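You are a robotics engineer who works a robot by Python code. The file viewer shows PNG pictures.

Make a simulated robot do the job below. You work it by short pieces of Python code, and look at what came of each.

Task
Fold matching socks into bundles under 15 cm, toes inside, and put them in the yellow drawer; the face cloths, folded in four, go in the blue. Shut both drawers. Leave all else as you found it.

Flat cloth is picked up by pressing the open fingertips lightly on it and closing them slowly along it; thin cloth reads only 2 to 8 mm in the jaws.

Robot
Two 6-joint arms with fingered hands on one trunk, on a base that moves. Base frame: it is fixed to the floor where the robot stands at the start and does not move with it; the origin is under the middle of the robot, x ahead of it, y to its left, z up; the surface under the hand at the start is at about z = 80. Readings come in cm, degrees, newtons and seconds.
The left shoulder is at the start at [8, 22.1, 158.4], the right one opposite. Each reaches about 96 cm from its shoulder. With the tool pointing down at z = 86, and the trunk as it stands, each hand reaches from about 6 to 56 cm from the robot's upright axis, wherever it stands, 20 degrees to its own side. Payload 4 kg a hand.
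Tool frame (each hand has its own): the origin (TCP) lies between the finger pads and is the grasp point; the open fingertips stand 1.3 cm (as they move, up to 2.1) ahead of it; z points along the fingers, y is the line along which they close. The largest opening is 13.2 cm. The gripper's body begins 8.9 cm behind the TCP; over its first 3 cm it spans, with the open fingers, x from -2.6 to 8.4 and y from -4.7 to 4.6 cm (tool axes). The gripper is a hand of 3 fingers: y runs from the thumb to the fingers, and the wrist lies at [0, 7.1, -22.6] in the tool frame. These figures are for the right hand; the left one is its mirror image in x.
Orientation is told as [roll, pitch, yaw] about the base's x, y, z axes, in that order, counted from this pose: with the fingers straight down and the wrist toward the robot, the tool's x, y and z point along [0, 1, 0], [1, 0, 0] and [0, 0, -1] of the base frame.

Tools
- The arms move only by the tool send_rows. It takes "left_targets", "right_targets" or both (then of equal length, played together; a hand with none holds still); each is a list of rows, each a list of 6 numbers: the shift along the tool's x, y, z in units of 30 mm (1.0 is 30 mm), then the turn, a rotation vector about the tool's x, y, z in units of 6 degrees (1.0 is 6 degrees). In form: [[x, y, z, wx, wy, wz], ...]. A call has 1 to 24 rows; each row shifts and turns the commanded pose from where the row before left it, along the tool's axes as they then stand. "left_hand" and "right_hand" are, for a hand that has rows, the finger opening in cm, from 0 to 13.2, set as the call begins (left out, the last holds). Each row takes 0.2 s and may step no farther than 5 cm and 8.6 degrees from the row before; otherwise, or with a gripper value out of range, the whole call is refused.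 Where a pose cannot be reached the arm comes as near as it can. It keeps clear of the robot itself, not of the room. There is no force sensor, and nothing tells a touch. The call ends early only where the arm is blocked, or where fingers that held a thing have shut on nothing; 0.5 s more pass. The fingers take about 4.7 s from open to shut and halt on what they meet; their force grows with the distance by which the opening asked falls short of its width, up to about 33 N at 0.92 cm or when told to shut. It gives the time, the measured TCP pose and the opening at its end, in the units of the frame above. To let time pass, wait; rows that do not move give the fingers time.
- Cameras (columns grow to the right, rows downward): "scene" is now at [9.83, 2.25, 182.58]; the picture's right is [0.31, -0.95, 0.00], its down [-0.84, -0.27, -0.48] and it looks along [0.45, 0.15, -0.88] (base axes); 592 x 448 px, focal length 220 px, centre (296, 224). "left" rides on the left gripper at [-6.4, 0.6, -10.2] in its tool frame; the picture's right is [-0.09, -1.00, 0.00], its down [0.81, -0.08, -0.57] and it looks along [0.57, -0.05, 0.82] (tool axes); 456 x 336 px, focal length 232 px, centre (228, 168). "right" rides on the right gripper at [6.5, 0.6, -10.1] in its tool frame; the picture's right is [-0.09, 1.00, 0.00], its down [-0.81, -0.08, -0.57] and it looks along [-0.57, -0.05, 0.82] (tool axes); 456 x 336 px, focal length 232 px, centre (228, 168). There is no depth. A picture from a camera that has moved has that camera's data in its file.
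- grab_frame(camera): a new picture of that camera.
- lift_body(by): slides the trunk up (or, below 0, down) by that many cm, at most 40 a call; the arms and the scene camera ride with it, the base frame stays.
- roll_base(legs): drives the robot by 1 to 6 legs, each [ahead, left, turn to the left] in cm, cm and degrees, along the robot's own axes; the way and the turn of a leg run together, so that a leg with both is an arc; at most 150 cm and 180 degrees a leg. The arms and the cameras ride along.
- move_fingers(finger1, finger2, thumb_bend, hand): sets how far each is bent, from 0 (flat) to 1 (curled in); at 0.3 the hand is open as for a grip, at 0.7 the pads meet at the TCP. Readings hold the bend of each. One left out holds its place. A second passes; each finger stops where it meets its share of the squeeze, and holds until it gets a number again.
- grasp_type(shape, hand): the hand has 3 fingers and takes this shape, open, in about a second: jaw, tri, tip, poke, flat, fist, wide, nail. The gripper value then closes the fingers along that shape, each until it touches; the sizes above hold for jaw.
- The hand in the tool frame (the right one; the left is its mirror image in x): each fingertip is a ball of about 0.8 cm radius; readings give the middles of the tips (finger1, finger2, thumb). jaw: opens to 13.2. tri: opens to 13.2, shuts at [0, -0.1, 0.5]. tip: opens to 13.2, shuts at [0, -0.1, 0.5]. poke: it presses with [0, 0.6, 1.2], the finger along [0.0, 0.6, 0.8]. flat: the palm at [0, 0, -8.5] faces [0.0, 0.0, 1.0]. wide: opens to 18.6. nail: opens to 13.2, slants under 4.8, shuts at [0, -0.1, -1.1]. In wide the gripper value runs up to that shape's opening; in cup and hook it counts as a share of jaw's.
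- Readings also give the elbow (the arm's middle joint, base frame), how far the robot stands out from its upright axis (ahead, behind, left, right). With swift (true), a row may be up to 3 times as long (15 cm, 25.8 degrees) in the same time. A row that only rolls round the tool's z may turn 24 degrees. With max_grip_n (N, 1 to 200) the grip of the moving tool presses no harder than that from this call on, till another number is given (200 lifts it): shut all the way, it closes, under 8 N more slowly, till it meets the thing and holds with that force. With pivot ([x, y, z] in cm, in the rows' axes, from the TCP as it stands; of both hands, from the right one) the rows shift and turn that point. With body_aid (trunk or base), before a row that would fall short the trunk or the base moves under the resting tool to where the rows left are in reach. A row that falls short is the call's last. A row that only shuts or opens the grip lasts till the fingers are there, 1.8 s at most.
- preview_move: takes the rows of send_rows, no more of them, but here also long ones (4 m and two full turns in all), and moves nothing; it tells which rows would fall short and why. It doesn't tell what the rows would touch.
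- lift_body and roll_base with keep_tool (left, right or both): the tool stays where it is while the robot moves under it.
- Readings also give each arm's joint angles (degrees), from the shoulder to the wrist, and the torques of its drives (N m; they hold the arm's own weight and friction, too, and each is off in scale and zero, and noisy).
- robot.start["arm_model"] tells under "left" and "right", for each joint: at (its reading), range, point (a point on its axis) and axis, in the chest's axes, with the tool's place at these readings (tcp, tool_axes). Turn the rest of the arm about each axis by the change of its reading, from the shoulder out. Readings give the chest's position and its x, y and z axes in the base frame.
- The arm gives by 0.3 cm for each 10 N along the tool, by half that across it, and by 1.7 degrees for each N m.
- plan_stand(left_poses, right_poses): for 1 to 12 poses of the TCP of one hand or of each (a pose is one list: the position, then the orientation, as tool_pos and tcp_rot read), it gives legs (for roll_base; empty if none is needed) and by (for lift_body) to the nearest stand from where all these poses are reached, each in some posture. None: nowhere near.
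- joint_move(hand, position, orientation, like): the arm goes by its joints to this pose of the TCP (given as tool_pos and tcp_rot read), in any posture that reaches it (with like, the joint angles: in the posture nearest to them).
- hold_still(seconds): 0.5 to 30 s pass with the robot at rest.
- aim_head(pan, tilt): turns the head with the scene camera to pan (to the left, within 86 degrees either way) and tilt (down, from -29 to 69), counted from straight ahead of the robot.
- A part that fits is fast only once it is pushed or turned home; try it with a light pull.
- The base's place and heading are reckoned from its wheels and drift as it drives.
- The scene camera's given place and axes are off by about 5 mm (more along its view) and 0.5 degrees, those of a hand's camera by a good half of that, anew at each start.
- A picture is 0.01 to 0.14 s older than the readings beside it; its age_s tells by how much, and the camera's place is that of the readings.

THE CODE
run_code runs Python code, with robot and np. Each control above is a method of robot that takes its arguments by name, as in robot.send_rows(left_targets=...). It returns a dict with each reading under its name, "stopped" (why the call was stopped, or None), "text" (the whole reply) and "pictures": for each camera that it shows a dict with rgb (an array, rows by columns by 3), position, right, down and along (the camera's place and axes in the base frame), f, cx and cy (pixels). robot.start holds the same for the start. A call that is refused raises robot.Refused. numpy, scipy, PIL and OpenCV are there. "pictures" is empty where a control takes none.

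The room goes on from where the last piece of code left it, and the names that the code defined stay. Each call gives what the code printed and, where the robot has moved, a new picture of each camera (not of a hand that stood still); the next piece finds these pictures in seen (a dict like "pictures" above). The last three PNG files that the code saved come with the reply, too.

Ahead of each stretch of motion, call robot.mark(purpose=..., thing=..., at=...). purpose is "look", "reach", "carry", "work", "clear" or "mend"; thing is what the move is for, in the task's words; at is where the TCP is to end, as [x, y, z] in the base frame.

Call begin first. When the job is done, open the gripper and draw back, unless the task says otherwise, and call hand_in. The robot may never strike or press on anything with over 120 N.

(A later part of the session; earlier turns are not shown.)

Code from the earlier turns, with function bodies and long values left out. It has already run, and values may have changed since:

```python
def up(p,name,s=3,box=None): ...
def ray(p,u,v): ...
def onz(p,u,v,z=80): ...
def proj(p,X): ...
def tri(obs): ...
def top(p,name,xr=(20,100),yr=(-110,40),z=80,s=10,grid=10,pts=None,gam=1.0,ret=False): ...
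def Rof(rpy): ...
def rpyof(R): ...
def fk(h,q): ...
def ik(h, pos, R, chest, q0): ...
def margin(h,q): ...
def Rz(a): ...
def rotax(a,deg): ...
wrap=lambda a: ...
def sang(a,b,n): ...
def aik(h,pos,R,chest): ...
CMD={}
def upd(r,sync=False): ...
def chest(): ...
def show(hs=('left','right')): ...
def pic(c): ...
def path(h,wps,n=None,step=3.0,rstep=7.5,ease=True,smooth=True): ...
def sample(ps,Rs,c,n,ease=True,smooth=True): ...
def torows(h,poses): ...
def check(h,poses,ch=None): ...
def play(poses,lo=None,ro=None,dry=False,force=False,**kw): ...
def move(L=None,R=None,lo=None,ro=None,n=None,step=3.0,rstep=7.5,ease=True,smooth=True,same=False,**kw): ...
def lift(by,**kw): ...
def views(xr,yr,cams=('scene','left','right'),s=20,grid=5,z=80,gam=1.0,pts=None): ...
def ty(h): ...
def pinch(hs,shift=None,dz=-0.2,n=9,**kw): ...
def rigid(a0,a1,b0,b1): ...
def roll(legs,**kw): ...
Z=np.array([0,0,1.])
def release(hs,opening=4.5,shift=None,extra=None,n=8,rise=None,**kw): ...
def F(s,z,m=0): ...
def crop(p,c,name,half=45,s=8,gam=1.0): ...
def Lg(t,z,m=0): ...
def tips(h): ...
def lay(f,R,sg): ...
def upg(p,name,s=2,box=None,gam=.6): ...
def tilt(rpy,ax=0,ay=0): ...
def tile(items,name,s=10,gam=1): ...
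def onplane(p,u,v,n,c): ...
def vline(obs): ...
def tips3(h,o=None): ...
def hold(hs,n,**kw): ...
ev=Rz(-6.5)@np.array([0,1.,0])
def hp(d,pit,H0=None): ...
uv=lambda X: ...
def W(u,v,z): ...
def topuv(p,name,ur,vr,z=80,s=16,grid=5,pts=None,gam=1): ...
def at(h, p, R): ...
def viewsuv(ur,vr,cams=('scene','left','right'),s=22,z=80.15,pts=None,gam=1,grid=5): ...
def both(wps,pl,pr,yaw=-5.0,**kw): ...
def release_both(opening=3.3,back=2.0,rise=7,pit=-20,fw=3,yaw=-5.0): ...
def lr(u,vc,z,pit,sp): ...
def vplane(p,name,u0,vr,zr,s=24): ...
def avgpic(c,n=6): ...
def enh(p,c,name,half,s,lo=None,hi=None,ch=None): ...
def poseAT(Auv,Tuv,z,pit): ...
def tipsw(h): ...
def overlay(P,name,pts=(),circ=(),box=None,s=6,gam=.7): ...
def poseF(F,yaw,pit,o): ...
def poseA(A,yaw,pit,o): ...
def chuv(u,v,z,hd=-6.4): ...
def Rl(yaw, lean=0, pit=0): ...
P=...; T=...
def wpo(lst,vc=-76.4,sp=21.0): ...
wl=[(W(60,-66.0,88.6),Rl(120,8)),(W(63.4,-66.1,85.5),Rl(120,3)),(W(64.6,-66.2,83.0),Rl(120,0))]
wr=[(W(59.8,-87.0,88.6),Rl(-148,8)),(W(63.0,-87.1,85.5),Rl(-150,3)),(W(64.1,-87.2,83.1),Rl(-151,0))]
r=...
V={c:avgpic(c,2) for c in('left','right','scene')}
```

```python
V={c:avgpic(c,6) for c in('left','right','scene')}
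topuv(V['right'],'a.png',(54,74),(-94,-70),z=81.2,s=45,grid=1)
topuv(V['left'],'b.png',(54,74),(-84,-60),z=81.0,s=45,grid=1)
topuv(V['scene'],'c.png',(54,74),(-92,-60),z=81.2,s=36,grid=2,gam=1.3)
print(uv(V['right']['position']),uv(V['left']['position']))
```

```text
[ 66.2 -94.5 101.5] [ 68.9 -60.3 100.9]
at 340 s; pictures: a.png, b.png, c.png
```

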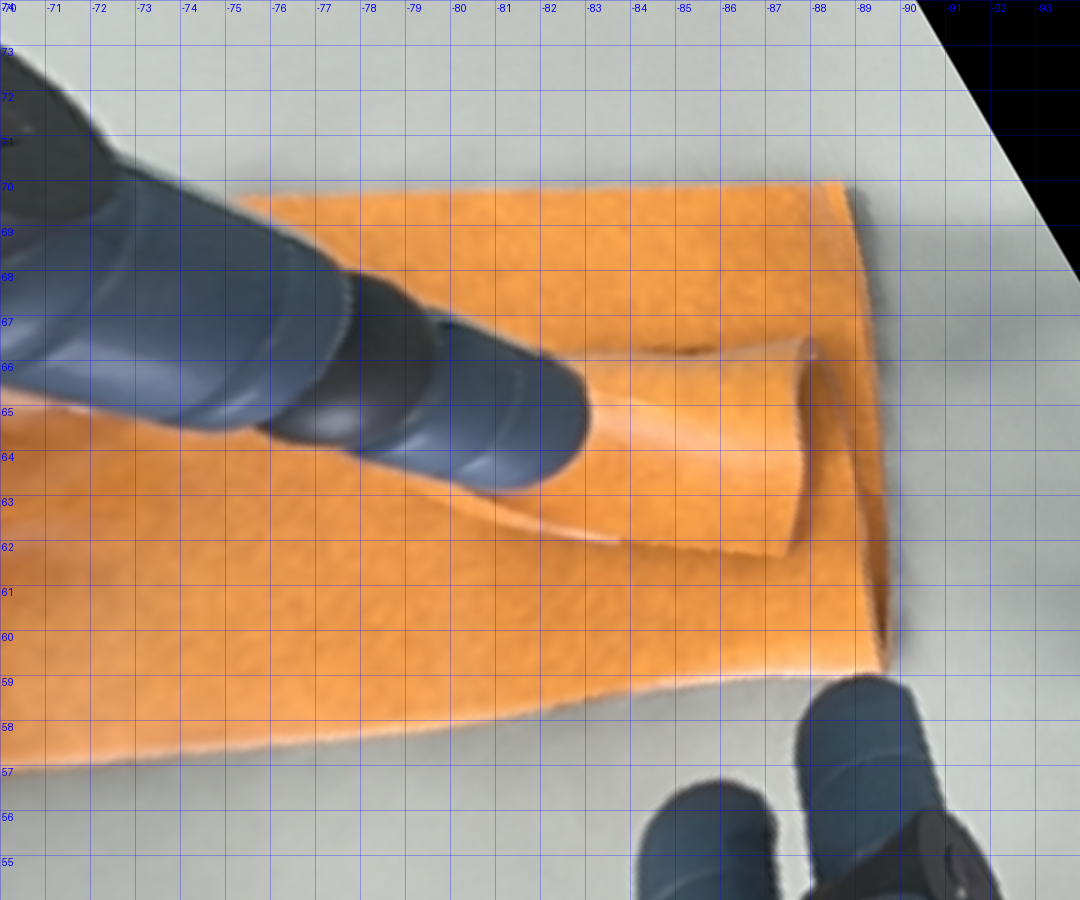

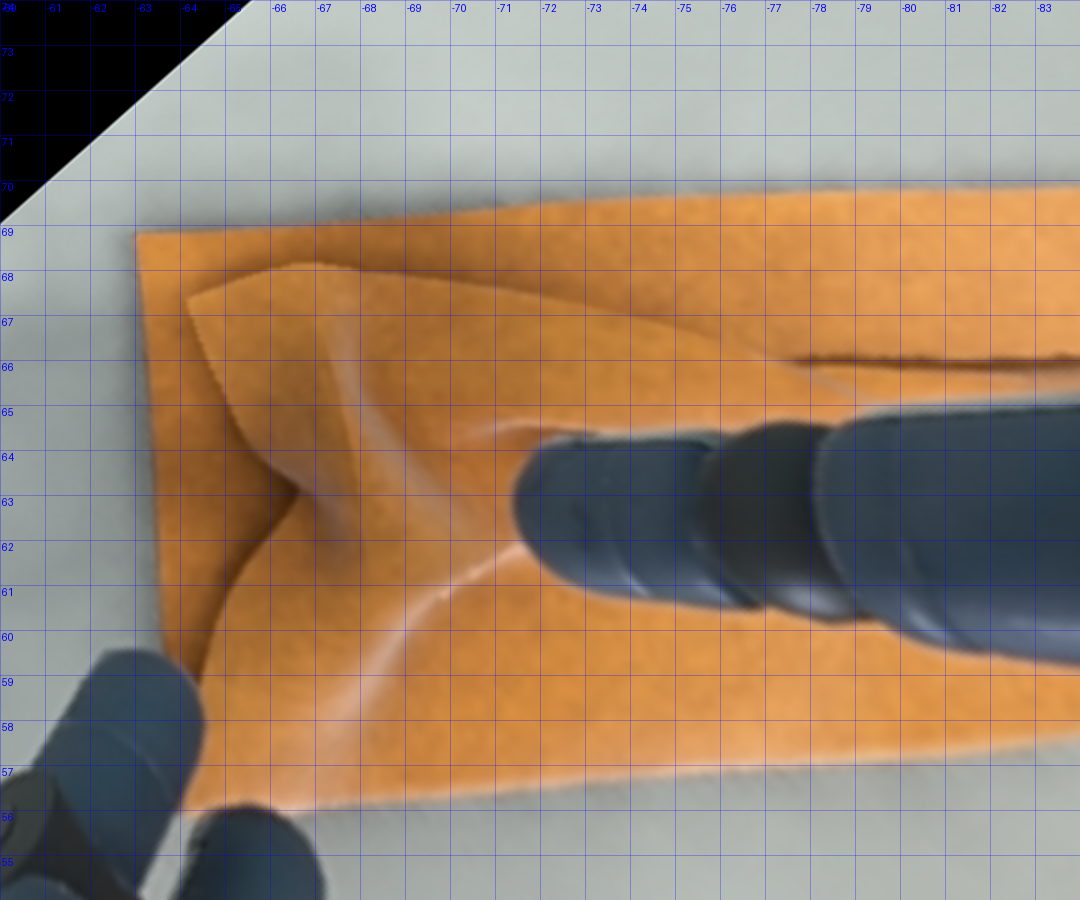

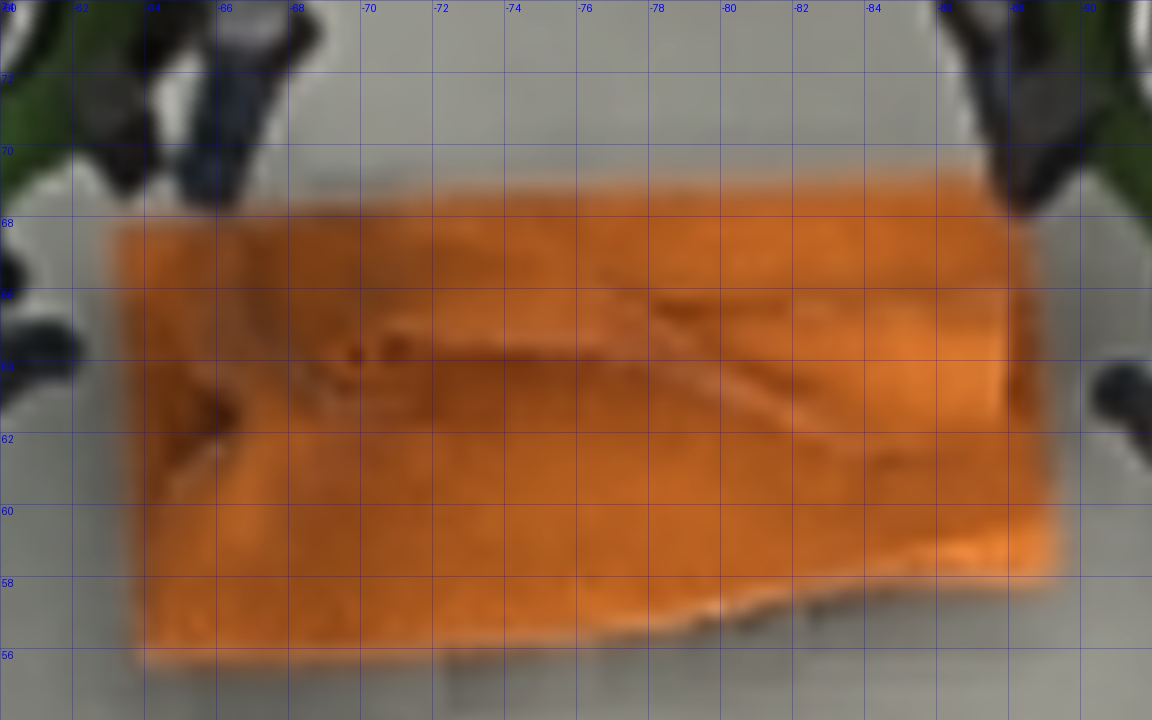

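```python
def poseT(h,T,R,o): return W(*T)-R@np.array([0,-(o+1.6)/2,.4]),R
Rs=Rof([0,0,-112])
wp=[poseT('right',(62.0,-85.6,86.5),Rof([0,0,-122]),4.1),poseT('right',(62.3,-85.3,82.55),Rs,4.1)]
robot.mark(purpose='mend',thing='orange face cloth: brush the turned corner flat',at=list(poseT('right',(70,-85.3,83.5),Rs,4.1)[0]))
w1=sample(*path('right',wp,step=2),7)
sv=CMD['right'];CMD['right']=w1[-1]
w2=[poseT('right',t,Rs,4.1) for t in((63.2,-85.3,82.45),(64.5,-85.3,82.35),(65.8,-85.3,82.3),(67.1,-85.3,82.3),(68.4,-85.3,82.4),(69.6,-85.3,83.0),(70.3,-85.5,84.6),(70.3,-86,87),(69.5,-86.8,89.5),(68.8,-87.3,90.8))]
CMD['right']=sv
r=play({'right':w1+w2});print(r.get('stopped'));show(['right'])
V={c:avgpic(c,3) for c in('left','right','scene')}
topuv(V['right'],'a.png',(54,76),(-94,-66),z=80.8,s=40,grid=1)
topuv(V['left'],'b.png',(54,76),(-92,-60),z=80.8,s=36,grid=1)
topuv(V['scene'],'c.png',(54,76),(-92,-60),z=80.8,s=36,grid=2,gam=1.3)
```

```text
right: n=17 slack 20.7 margin 18 jump 8 elbowz 103 q6 [-97,-77] q7 [113,153] end [ -2.  -0.   0. 114.  38. -97. 119.]
None
right [57.33, -97.2, 91.18] [0.2, -0.1, -112.3] cmd [ 57.41 -97.17  91.2 ] open 3.95 q [-2.3, -0.9, 0.0, 114.8, 37.7, -97.0, 118.7] tq [0.51, 9.69, 0.36, 8.34, 0.31, 0.18, -0.11] tips [[1.2, 2.81, 0.42], [-1.13, 2.84, 0.5], [-0.09, -2.86, 0.4]]
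t 344.1 base [12.6, -78.09, -6.3] chest [13.16, -78.32, 141.01]
at 344 s; pictures: scene, right, a.png, b.png, c.png
```

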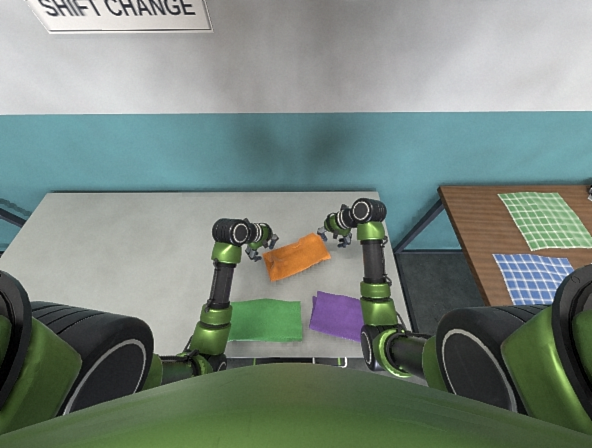

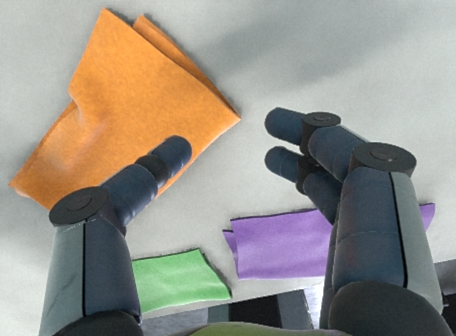

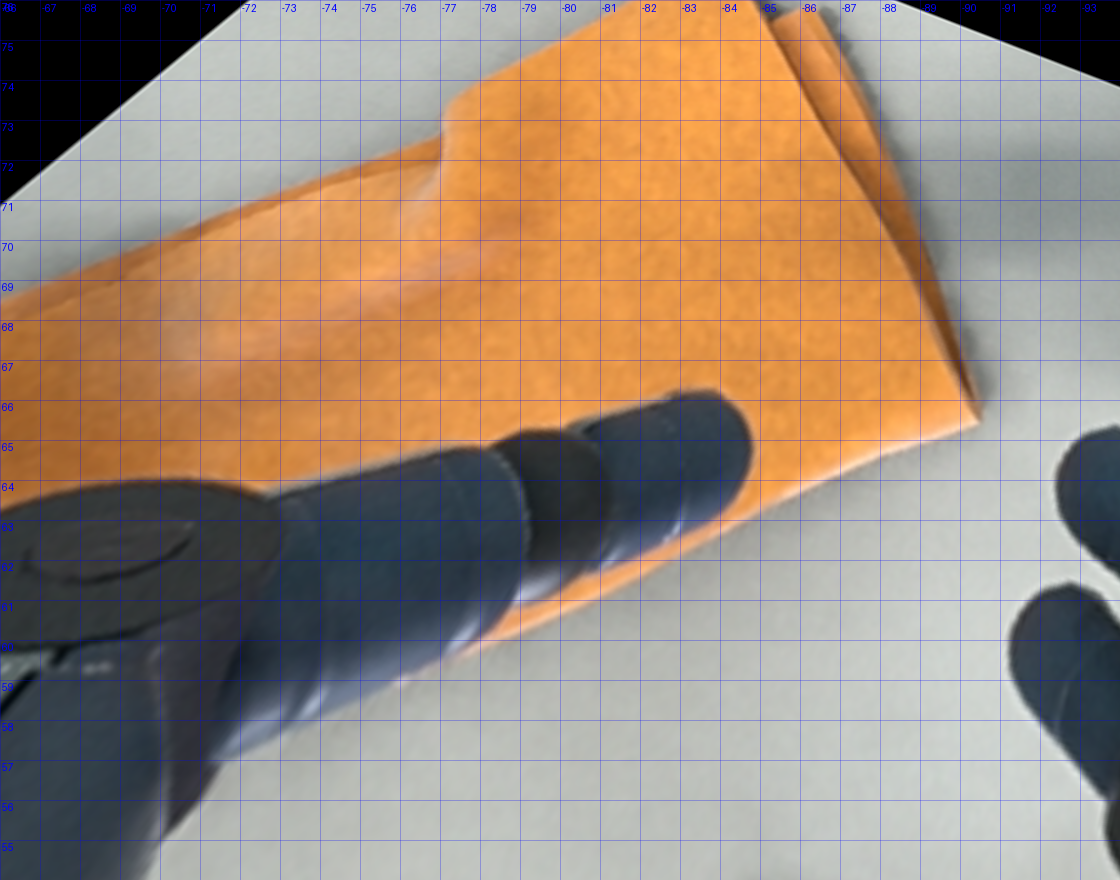

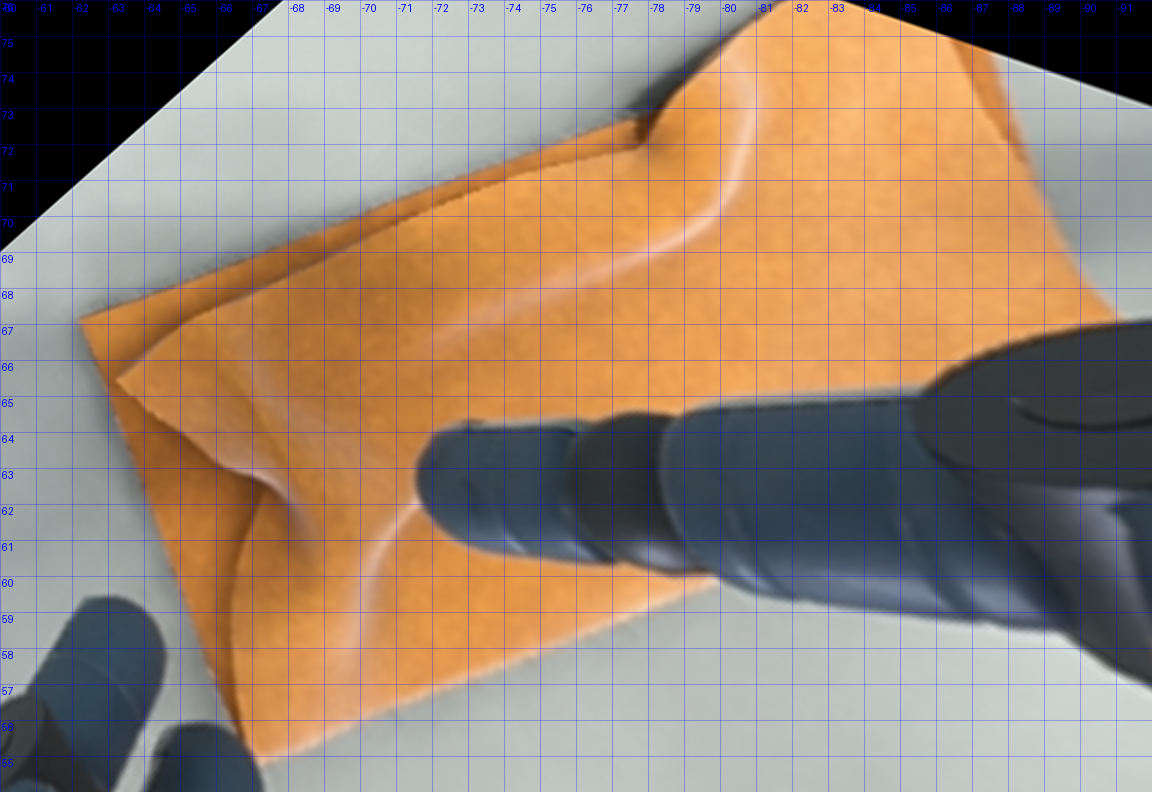

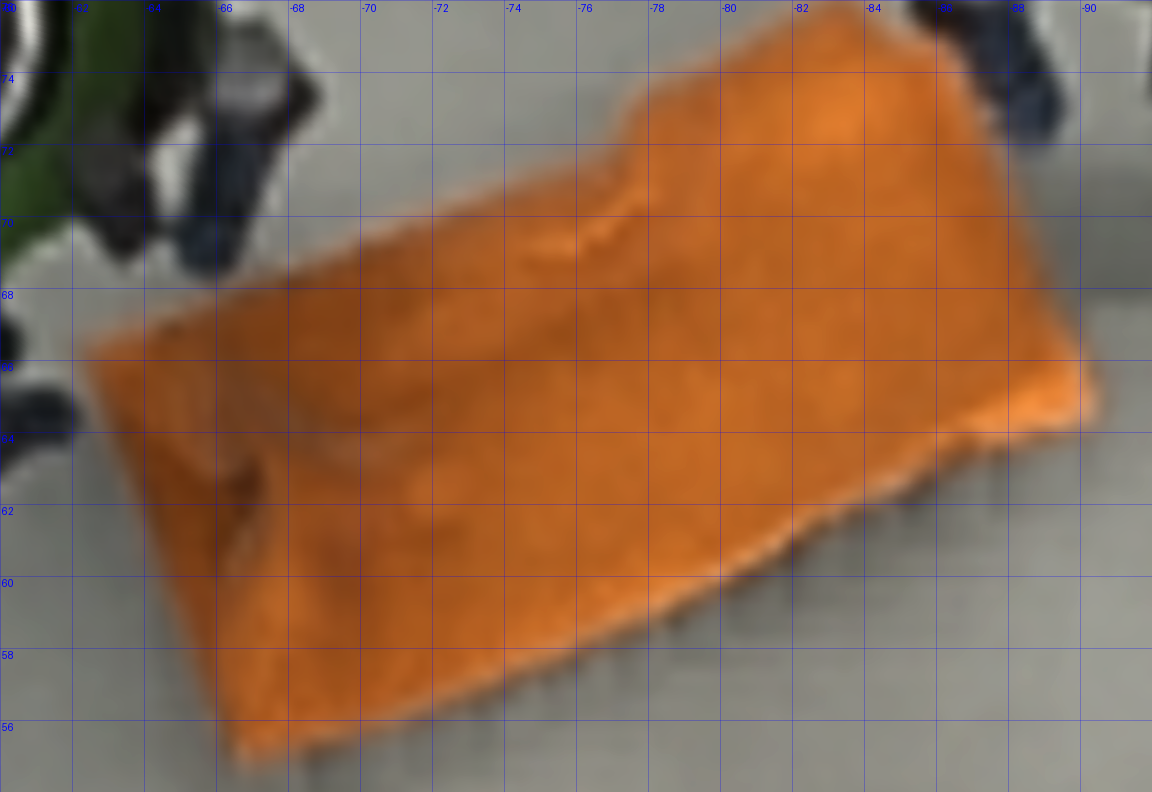

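```python
Hblue=W(28.05,-88.5,69.05)
def rep(h,p,R,ch):
    q,m,sl,el=aik(h,p,R,ch)[0];return m,sl,q,el
for bu,bv,cz in((-16,-76,141),(-16,-70,141),(-16,-66,141),(-19,-72,141),(-16,-72,138)):
    ch=chuv(bu+.5,bv,cz);print('base',bu,bv,cz)
    items=[('pre','right',*hp(7,-70,Hblue)),('grip','right',*hp(0,-81,Hblue)),('9','right',*hp(9,-74,Hblue)),('15','right',*hp(15,-62,Hblue)),('23','right',*hp(23,-48,Hblue)),
      ('green','left',W(42,-65,81.7),Rof([0,0,83.5])),('green up','left',W(42,-65,95),Rl(83.5,10)),('purple','right',W(42.5,-95,81.7),Rof([0,0,-108])),('purple up','right',W(42,-95,95),Rl(-100,10)),
      ('Ld0','left',W(21,-73,80),Rof([0,-10,83.5])),('Ld1','left',W(21,-85,68),Rof([0,-28,83.5])),('Ltop','left',W(21,-73,94),Rl(83.5,10)),
      ('Rd0','right',W(21,-104,80),Rof([0,-10,-96.5])),('Rd1','right',W(21,-92,68),Rof([0,-28,-96.5])),('Rtop','right',W(21,-104,94),Rl(-96.5,10))]
    for n,h,p,R in items:
        m,sl,q,el=rep(h,p,R,ch);print(f'   {n:9s} m{m:4.0f} s{sl:4.0f}',q.round(),uv(el).round())
```

```text
base -16 -76 141
   pre       m  43 s  12 [-41. -23.   0.  79. -33. -37.  64.] [ -16. -106.  105.]
   grip      m  52 s   8 [-31. -14.   0.  65. -55. -24.  78.] [ -13. -101.  104.]
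   9         m  41 s  11 [-49. -25.   0.  77. -44. -38.  81.] [ -16. -107.  105.]
   15        m  36 s  15 [-61. -30.   0.  88. -25. -49.  76.] [ -15. -112.  107.]
   23        m  28 s  19 [-79. -35.   0.  96.  -9. -60.  84.] [ -11. -116.  108.]
   green     m  26 s  10 [ -5.  19.   0.  73.  40. -89.  95.] [  8. -55. 107.]
   green up  m  16 s  20 [ -5.  15.   0. 100.  40. -99. 103.] [  6. -55. 106.]
   purple    m  27 s  11 [  4.  17.   0.  76.  40. -88.  97.] [  7. -99. 106.]
   purple up m  12 s  21 [   5.   15.    0.  101.   42. -103.  100.] [  5. -99. 106.]
   Ld0       m  33 s  22 [-29.  -8.   0. 104.  26. -82. 118.] [ -9. -53. 103.]
   Ld1       m  35 s   5 [-51.  17.   0.  53.   9. -61. 137.] [  2. -65. 106.]
   Ltop      m  17 s  35 [-25. -12.   0. 130.  32. -90. 120.] [-12. -52. 104.]
   Rd0       m  11 s  24 [  17.  -12.    0.  108.   29. -104.   78.] [-12. -97. 104.]
   Rd1       m  43 s  14 [-20.  -8.   0.  84.  12. -72. 107.] [ -9. -99. 103.]
   Rtop      m  -6 s  35 [  27.  -12.    0.  130.   47. -121.   83.] [-11. -96. 104.]
base -16 -70 141
   pre       m  39 s  13 [-18. -27.   0.  81. -20. -27.  34.] [-21. -96. 106.]
   grip      m  49 s   8 [-13. -17.   0.  67. -41. -13.  50.] [-15. -94. 104.]
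   9         m  37 s  12 [-24. -29.   0.  79. -36. -23.  54.] [-21. -98. 106.]
   15        m  30 s  16 [-35. -36.   0.  90. -20. -37.  49.] [ -23. -103.  108.]
   23        m  24 s  19 [-64. -42.   0.  98.  -9. -53.  69.] [ -18. -112.  111.]
   green     m  31 s   9 [-11.  20.   0.  71.  39. -84.  99.] [  8. -51. 107.]
   green up  m  21 s  19 [-12.  17.   0.  98.  37. -94. 108.] [  6. -51. 106.]
   purple    m  23 s  10 [ 11.  19.   0.  74.  40. -92.  92.] [  7. -95. 107.]
   purple up m   8 s  20 [  12.   16.    0.   99.   44. -107.   94.] [  6. -95. 106.]
   Ld0       m  37 s  20 [-37.  -3.   0.  99.  24. -78. 126.] [ -6. -49. 103.]
   Ld1       m  31 s   1 [-55.  29.   0.  33.   9. -53. 140.] [  5. -66. 110.]
   Ltop      m  21 s  33 [-36.  -8.   0. 126.  27. -86. 128.] [ -9. -47. 103.]
   Rd0       m   6 s  22 [  27.   -9.    0.  105.   28. -109.   69.] [-10. -91. 103.]
   Rd1       m  41 s  14 [ -9. -10.   0.  86.  12. -74.  96.] [-11. -93. 103.]
   Rtop      m -12 s  32 [  37.   -7.    0.  125.   48. -127.   77.] [ -8. -92. 103.]
base -16 -66 141
   pre       m  38 s  13 [  1. -28.   0.  82.   1. -24.  -2.] [-22. -88. 106.]
   grip      m  48 s   8 [  1. -18.   0.  68.   4.  -9.  -4.] [-16. -88. 104.]
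   9         m  36 s  12 [  2. -30.   0.  80.   3. -16.  -5.] [-23. -88. 107.]
   15        m  29 s  16 [  3. -37.   0.  90.   2. -31.  -4.] [-27. -87. 109.]
   23        m  21 s  20 [  8. -45.   0.  99.   1. -46.  -9.] [-31. -85. 112.]
   green     m  34 s   9 [-16.  22.   0.  68.  39. -81. 102.] [  9. -49. 108.]
   green up  m  24 s  18 [-17.  18.   0.  96.  35. -91. 111.] [  7. -48. 107.]
   purple    m  21 s   9 [ 16.  20.   0.  71.  40. -94.  88.] [  8. -93. 107.]
   purple up m   6 s  19 [  17.   17.    0.   97.   45. -109.   90.] [  6. -92. 106.]
   Ld0       m  39 s  18 [-42.   1.   0.  95.  23. -76. 130.] [ -5. -47. 104.]
   Ld1       m  10 s  -1 [-58.  41.   0.  12.  10. -44. 141.] [  7. -67. 115.]
   Ltop      m  25 s  31 [-41.  -4.   0. 122.  24. -84. 132.] [ -7. -45. 103.]
   Rd0       m   3 s  21 [  33.   -6.    0.  102.   27. -112.   64.] [ -8. -88. 103.]
   Rd1       m  39 s  15 [ -1. -11.   0.  86.  12. -76.  88.] [-11. -88. 104.]
   Rtop      m -16 s  30 [  43.   -3.    0.  121.   48. -131.   72.] [ -6. -89. 103.]
base -19 -72 141
   pre       m  43 s  12 [-22. -23.   0.  79. -22. -30.  38.] [-21. -98. 105.]
   grip      m  53 s   7 [-17. -13.   0.  64. -44. -16.  56.] [-15. -96. 104.]
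   9         m  41 s  11 [-27. -25.   0.  77. -35. -26.  55.] [ -22. -100.  105.]
   15        m  34 s  15 [-34. -32.   0.  88. -19. -40.  47.] [ -24. -104.  107.]
   23        m  28 s  19 [-50. -38.   0.  97.  -7. -55.  54.] [ -24. -110.  109.]
   green     m  31 s   7 [ -9.  25.   0.  64.  40. -84.  96.] [  8. -53. 109.]
   green up  m  20 s  17 [ -9.  20.   0.  93.  38. -95. 105.] [  6. -53. 107.]
   purple    m  27 s   8 [  9.  23.   0.  67.  40. -88.  92.] [  7. -97. 108.]
   purple up m  11 s  17 [   9.   20.    0.   94.   43. -104.   95.] [  5. -97. 107.]
   Ld0       m  35 s  19 [-32.  -1.   0.  97.  26. -80. 121.] [ -8. -52. 104.]
   Ld1       m  30 s   1 [-51.  30.   0.  32.  10. -53. 136.] [  3. -67. 111.]
   Ltop      m  23 s  31 [-30.  -5.   0. 124.  30. -89. 123.] [-11. -50. 103.]
   Rd0       m   9 s  21 [  22.   -6.    0.  102.   29. -106.   74.] [-11. -94. 103.]
   Rd1       m  41 s  13 [-12.  -5.   0.  81.  12. -74.  98.] [-11. -94. 103.]
   Rtop      m  -8 s  31 [  31.   -5.    0.  123.   48. -123.   81.] [-10. -94. 103.]
base -16 -72 138
   pre       m  37 s  16 [-27. -29.   0.  89. -23. -35.  43.] [ -21. -101.  103.]
   grip      m  46 s  11 [-20. -20.   0.  76. -38. -21.  51.] [-17. -97. 102.]
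   9         m  35 s  15 [-34. -31.   0.  87. -36. -32.  62.] [ -21. -103.  104.]
   15        m  29 s  19 [-47. -37.   0.  97. -22. -46.  60.] [ -21. -108.  106.]
   23        m  24 s  22 [-72. -42.   0. 105.  -9. -60.  77.] [ -15. -116.  108.]
   green     m  26 s  11 [ -9.  19.   0.  77.  40. -89. 101.] [  8. -52. 104.]
   green up  m  15 s  21 [ -10.   18.    0.  102.   38. -100.  110.] [  7. -53. 104.]
   purple    m  21 s  12 [  9.  18.   0.  80.  40. -94.  97.] [  7. -96. 104.]
   purple up m   6 s  21 [  10.   17.    0.  103.   44. -109.   99.] [  7. -97. 103.]
   Ld0       m  31 s  23 [-35.  -5.   0. 106.  25. -84. 126.] [ -7. -50. 100.]
   Ld1       m  31 s   4 [-54.  21.   0.  53.   8. -64. 141.] [  2. -64. 104.]
   Ltop      m  16 s  35 [-32.  -7.   0. 131.  28. -92. 128.] [ -9. -50. 100.]
   Rd0       m   3 s  25 [  24.  -10.    0.  111.   29. -112.   75.] [-10. -93. 100.]
   Rd1       m  37 s  17 [-13. -11.   0.  92.  12. -78. 101.] [-11. -95. 100.]
   Rtop      m -14 s  35 [  34.   -7.    0.  130.   51. -129.   84.] [ -8. -94. 100.]
at 344 s; pictures: none, as the robot has not moved
```

```python
pO=W(65.5,-76.55,81.75);RO=Rof([0,0,105.5])
robot.mark(purpose='reach',thing='orange face cloth: middle of the strip',at=list(pO))
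r=move(L=[(pO+Z*7.5+ev*3,Rof([0,0,110])),(pO+Z*3.0,RO)],R=[(W(64,-98,91),Rl(-60,22)),(W(60,-98,89),Rof([0,-48,-12]))],lo=6.0,ro=3.2,same=True,step=2.6,rstep=8.2);print(r.get('stopped'));show()
T=tipsw('left');print([uv(t).round(2) for t in T]);P=avgpic('left',3)
overlay(P,'a.png',pts=[t*[1,1,0]+Z*80.8 for t in T],circ=T,s=3,gam=1.1)
topuv(P,'b.png',(52,80),(-94,-58),z=80.9,s=32,grid=2,pts=[t*[1,1,0]+Z*80.9 for t in T],gam=1.2)
```

```text
left: n=15 slack 22.1 margin 25 jump 2 elbowz 103 q6 [-83,-73] q7 [136,142] end [-25.  -2.   0. 104.  27. -73. 136.]
  right: n=15 slack 26.9 margin -3 jump 10 elbowz 103 q6 [-118,-93] q7 [11,113] end [ -5. -31.   0. 131.  -2. -93.  11.]
Traceback (most recent call last):
  File "code131", line 3, in <module>
    r=move(L=[(pO+Z*7.5+ev*3,Rof([0,0,110])),(pO+Z*3.0,RO)],R=[(W(64,-98,91),Rl(-60,22)),(W(60,-98,89),Rof([0,-48,-12]))],lo=6.0,ro=3.2,same=True,step=2.6,rstep=8.2);print(r.get('stopped'));show()
  File "code8", line 55, in move
    return play({h:sample(*w,n,ease,smooth) for h,w in W.items()},lo,ro,**kw)
  File "code8", line 37, in play
    if not ok and not force: raise Exception('not feasible')
                             ^^^^^^^^^^^^^^^^^^^^^^^^^^^^^^^
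Exception: not feasible
at 344 s; pictures: none, as the robot has not moved
```

```python
r=move(L=[(pO+Z*7.5+ev*3,Rof([0,0,110])),(pO+Z*3.0,RO)],R=[(W(65,-99,90.5),Rl(-66,32)),(W(62,-98,89),Rof([0,-52,-12]))],lo=6.0,ro=3.2,same=True,step=2.6,rstep=8.2);print(r.get('stopped'));show()
T=tipsw('left');print([uv(t).round(2) for t in T]);P=avgpic('left',3)
overlay(P,'a.png',pts=[t*[1,1,0]+Z*80.8 for t in T],circ=T,s=3,gam=1.1)
topuv(P,'b.png',(52,80),(-94,-58),z=80.9,s=32,grid=2,pts=[t*[1,1,0]+Z*80.9 for t in T],gam=1.2)
```

```text
left: n=15 slack 22.1 margin 25 jump 3 elbowz 103 q6 [-83,-73] q7 [136,142] end [-25.  -2.   0. 104.  27. -73. 136.]
  right: n=15 slack 27.2 margin 9 jump 11 elbowz 103 q6 [-106,-88] q7 [11,113] end [ -5. -30.   0. 129.  -2. -88.  11.]
None
left [56.35, -83.48, 84.68] [0.1, 0.1, 105.6] cmd [ 56.41 -83.47  84.75] open 5.95 q [-25.7, -2.1, 0.0, 104.9, 27.1, -72.9, 136.5] tq [2.0, 9.84, 1.4, 7.85, 0.4, 0.49, -0.1] tips [[-1.19, 3.83, 0.53], [1.16, 3.83, 0.5], [-0.02, -3.87, 0.4]]
right [50.43, -104.44, 89.0] [-0.2, -52.0, -12.0] cmd [  50.51 -104.39   89.  ] open 3.15 q [-5.1, -30.3, 0.0, 129.6, -2.4, -87.4, 10.9] tq [-0.06, -1.46, 0.41, 8.65, -0.27, 0.39, -0.08] tips [[1.23, 2.31, 0.55], [-1.17, 2.46, 0.5], [-0.02, -2.47, 0.35]]
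t 347.7 base [12.6, -78.09, -6.3] chest [13.09, -78.35, 141.01]
[array([ 65.1, -72.6,  84.1]), array([ 62.9, -73.5,  84.2]), array([ 66.9, -80.1,  84.3])]
at 348 s; pictures: scene, right, left, a.png, b.png
```

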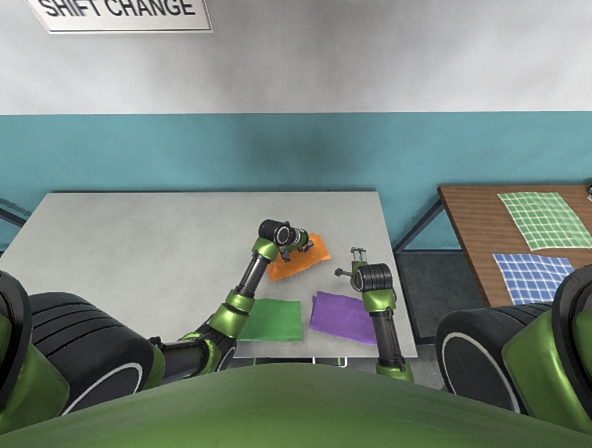

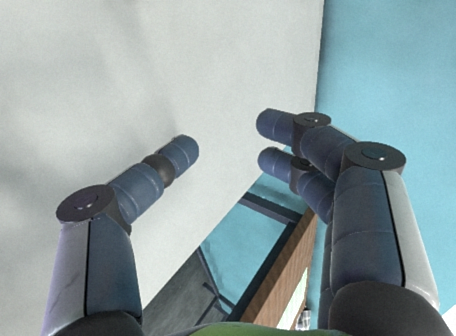

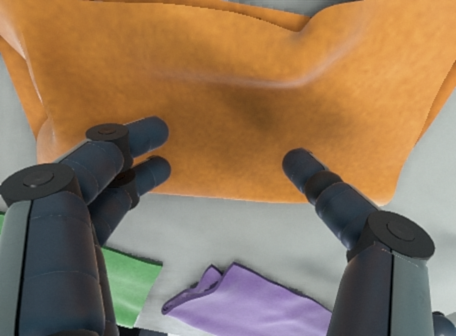

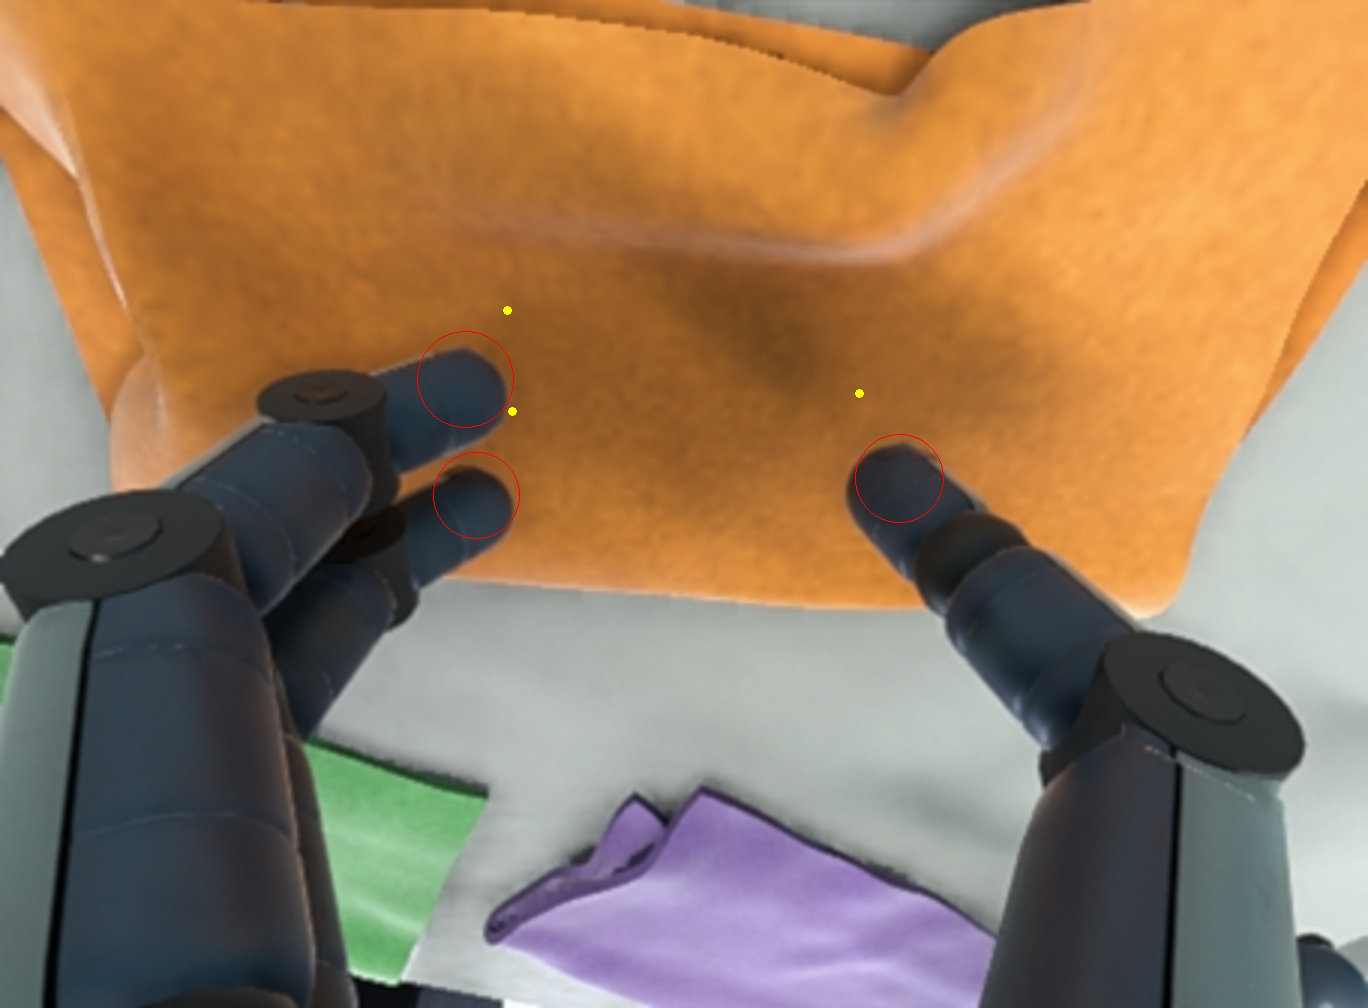

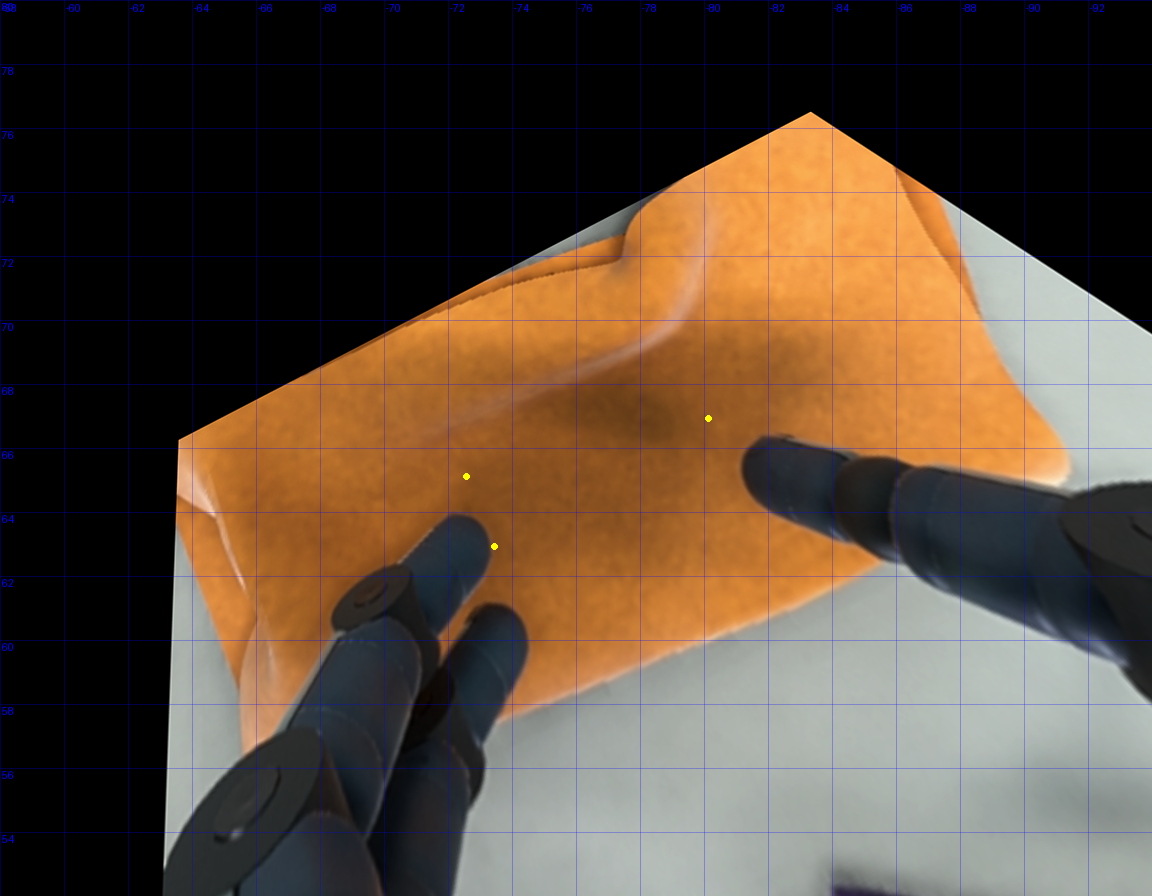

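```python
r=move(L=[(pO+Z*.05,RO)],n=3)
robot.mark(purpose='work',thing='orange face cloth: pinch the middle',at=list(pO))
r=pinch(['left'],dz=-0.12,n=12);print(r.get('stopped'));show(['left'])
P=avgpic('left',2);overlay(P,'a.png',s=3,gam=.9)
Q=avgpic('scene',2);enh(Q,pO,'b.png',40,10,lo=0,hi=220)
```

```text
left: n=3 slack 20.0 margin 37 jump 2 elbowz 103 q6 [-72,-69] q7 [134,135] end [-25.  -2.   0. 100.  28. -69. 134.]
  left: n=12 slack 19.9 margin 39 jump 0 elbowz 103 q6 [-69,-69] q7 [133,133] end [-25.  -2.   0. 100.  28. -69. 133.]
None
left [56.38, -83.54, 81.92] [0.0, 0.1, 105.6] cmd [ 56.41 -83.47  81.68] open 0.47 q [-25.7, -2.3, 0.0, 100.5, 27.8, -68.7, 134.3] tq [1.78, 7.84, 1.3, 5.63, 0.14, 0.31, -0.1] tips [[-1.2, 0.92, 0.49], [1.19, 0.92, 0.48], [0.01, -1.12, 0.42]]
t 354.3 base [12.6, -78.09, -6.3] chest [13.03, -78.34, 141.02]
at 354 s; pictures: scene, left, a.png, b.png
```

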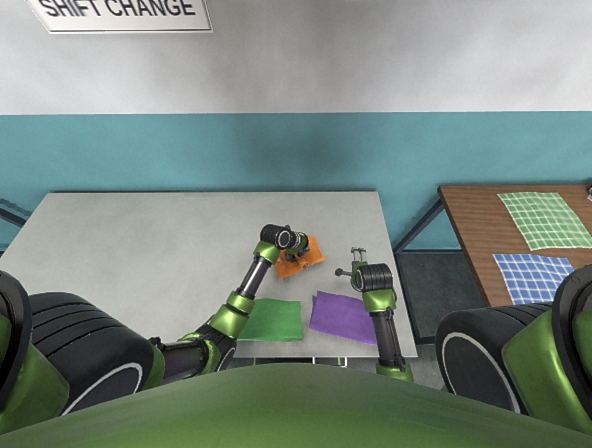

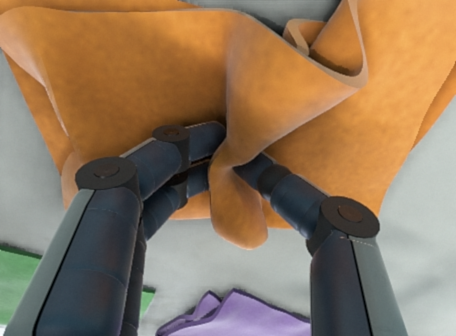

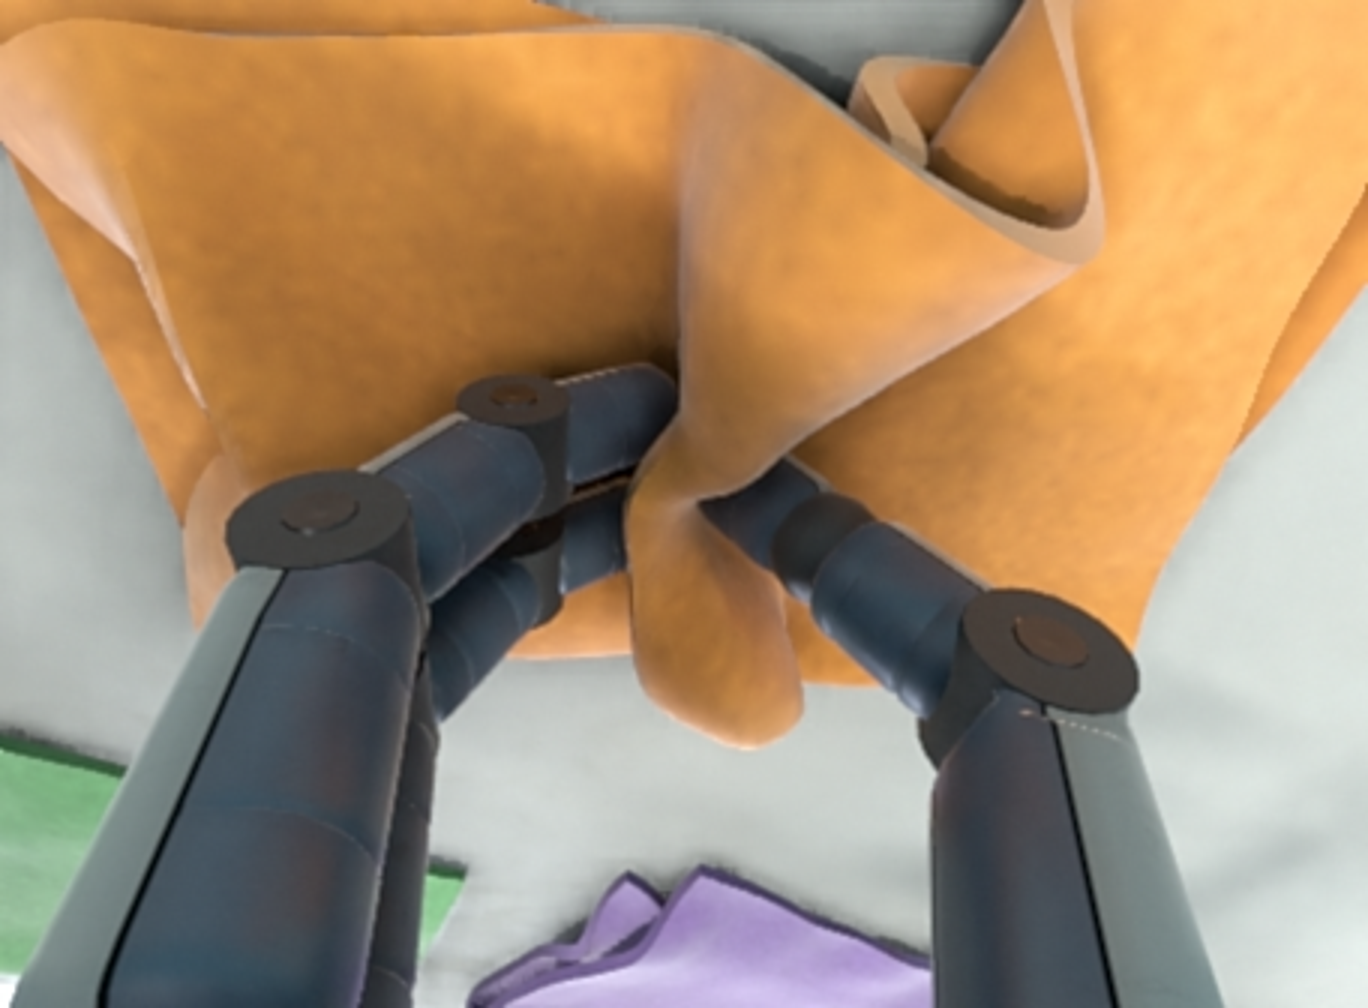

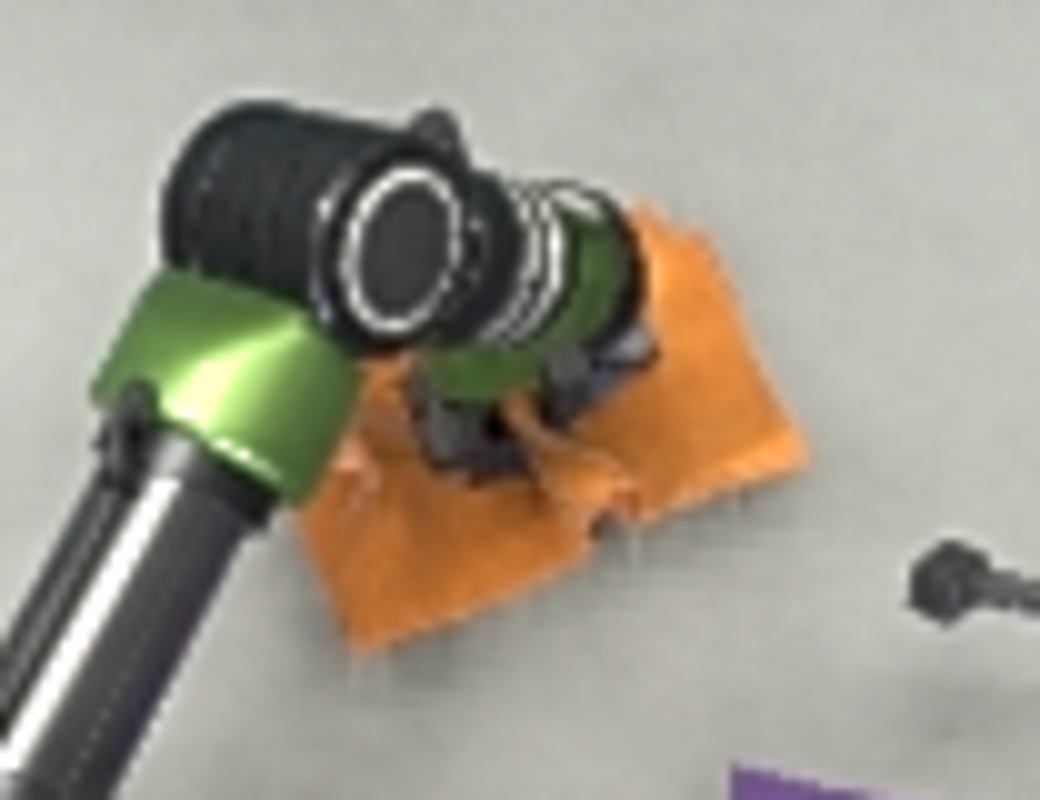

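```python
robot.mark(purpose='work',thing='orange face cloth: fold in four by lifting its middle',at=list(W(66,-76.5,95.5)))
r=move(L=[(pO+Z*5,RO),(pO+Z*10,Rl(103,2)),(W(66.5,-76.5,95.5),Rl(96,5))],step=1.3);print(r.get('stopped'));show(['left'])
P=avgpic('left',2);overlay(P,'a.png',s=3,gam=.9)
Q=avgpic('scene',4);enh(Q,W(66,-76.5,88),'b.png',40,10,lo=0,hi=220)
```

```text
left: n=12 slack 20.5 margin 25 jump 2 elbowz 103 q6 [-90,-70] q7 [133,138] end [-24.   3.   0. 118.  29. -90. 133.]
None
left [57.34, -83.52, 95.44] [-4.7, 1.4, 95.9] cmd [ 57.41 -83.54  95.5 ] open 0.42 q [-24.8, 2.1, 0.0, 118.5, 29.3, -89.6, 133.4] tq [2.37, 12.26, 1.49, 7.58, 0.48, 0.47, -0.22] tips [[-1.21, 0.77, 0.54], [1.19, 0.92, 0.48], [0.02, -1.02, 0.33]]
t 357.2 base [12.6, -78.09, -6.3] chest [13.1, -78.36, 141.01]
at 360 s; pictures: scene, left, a.png, b.png
```

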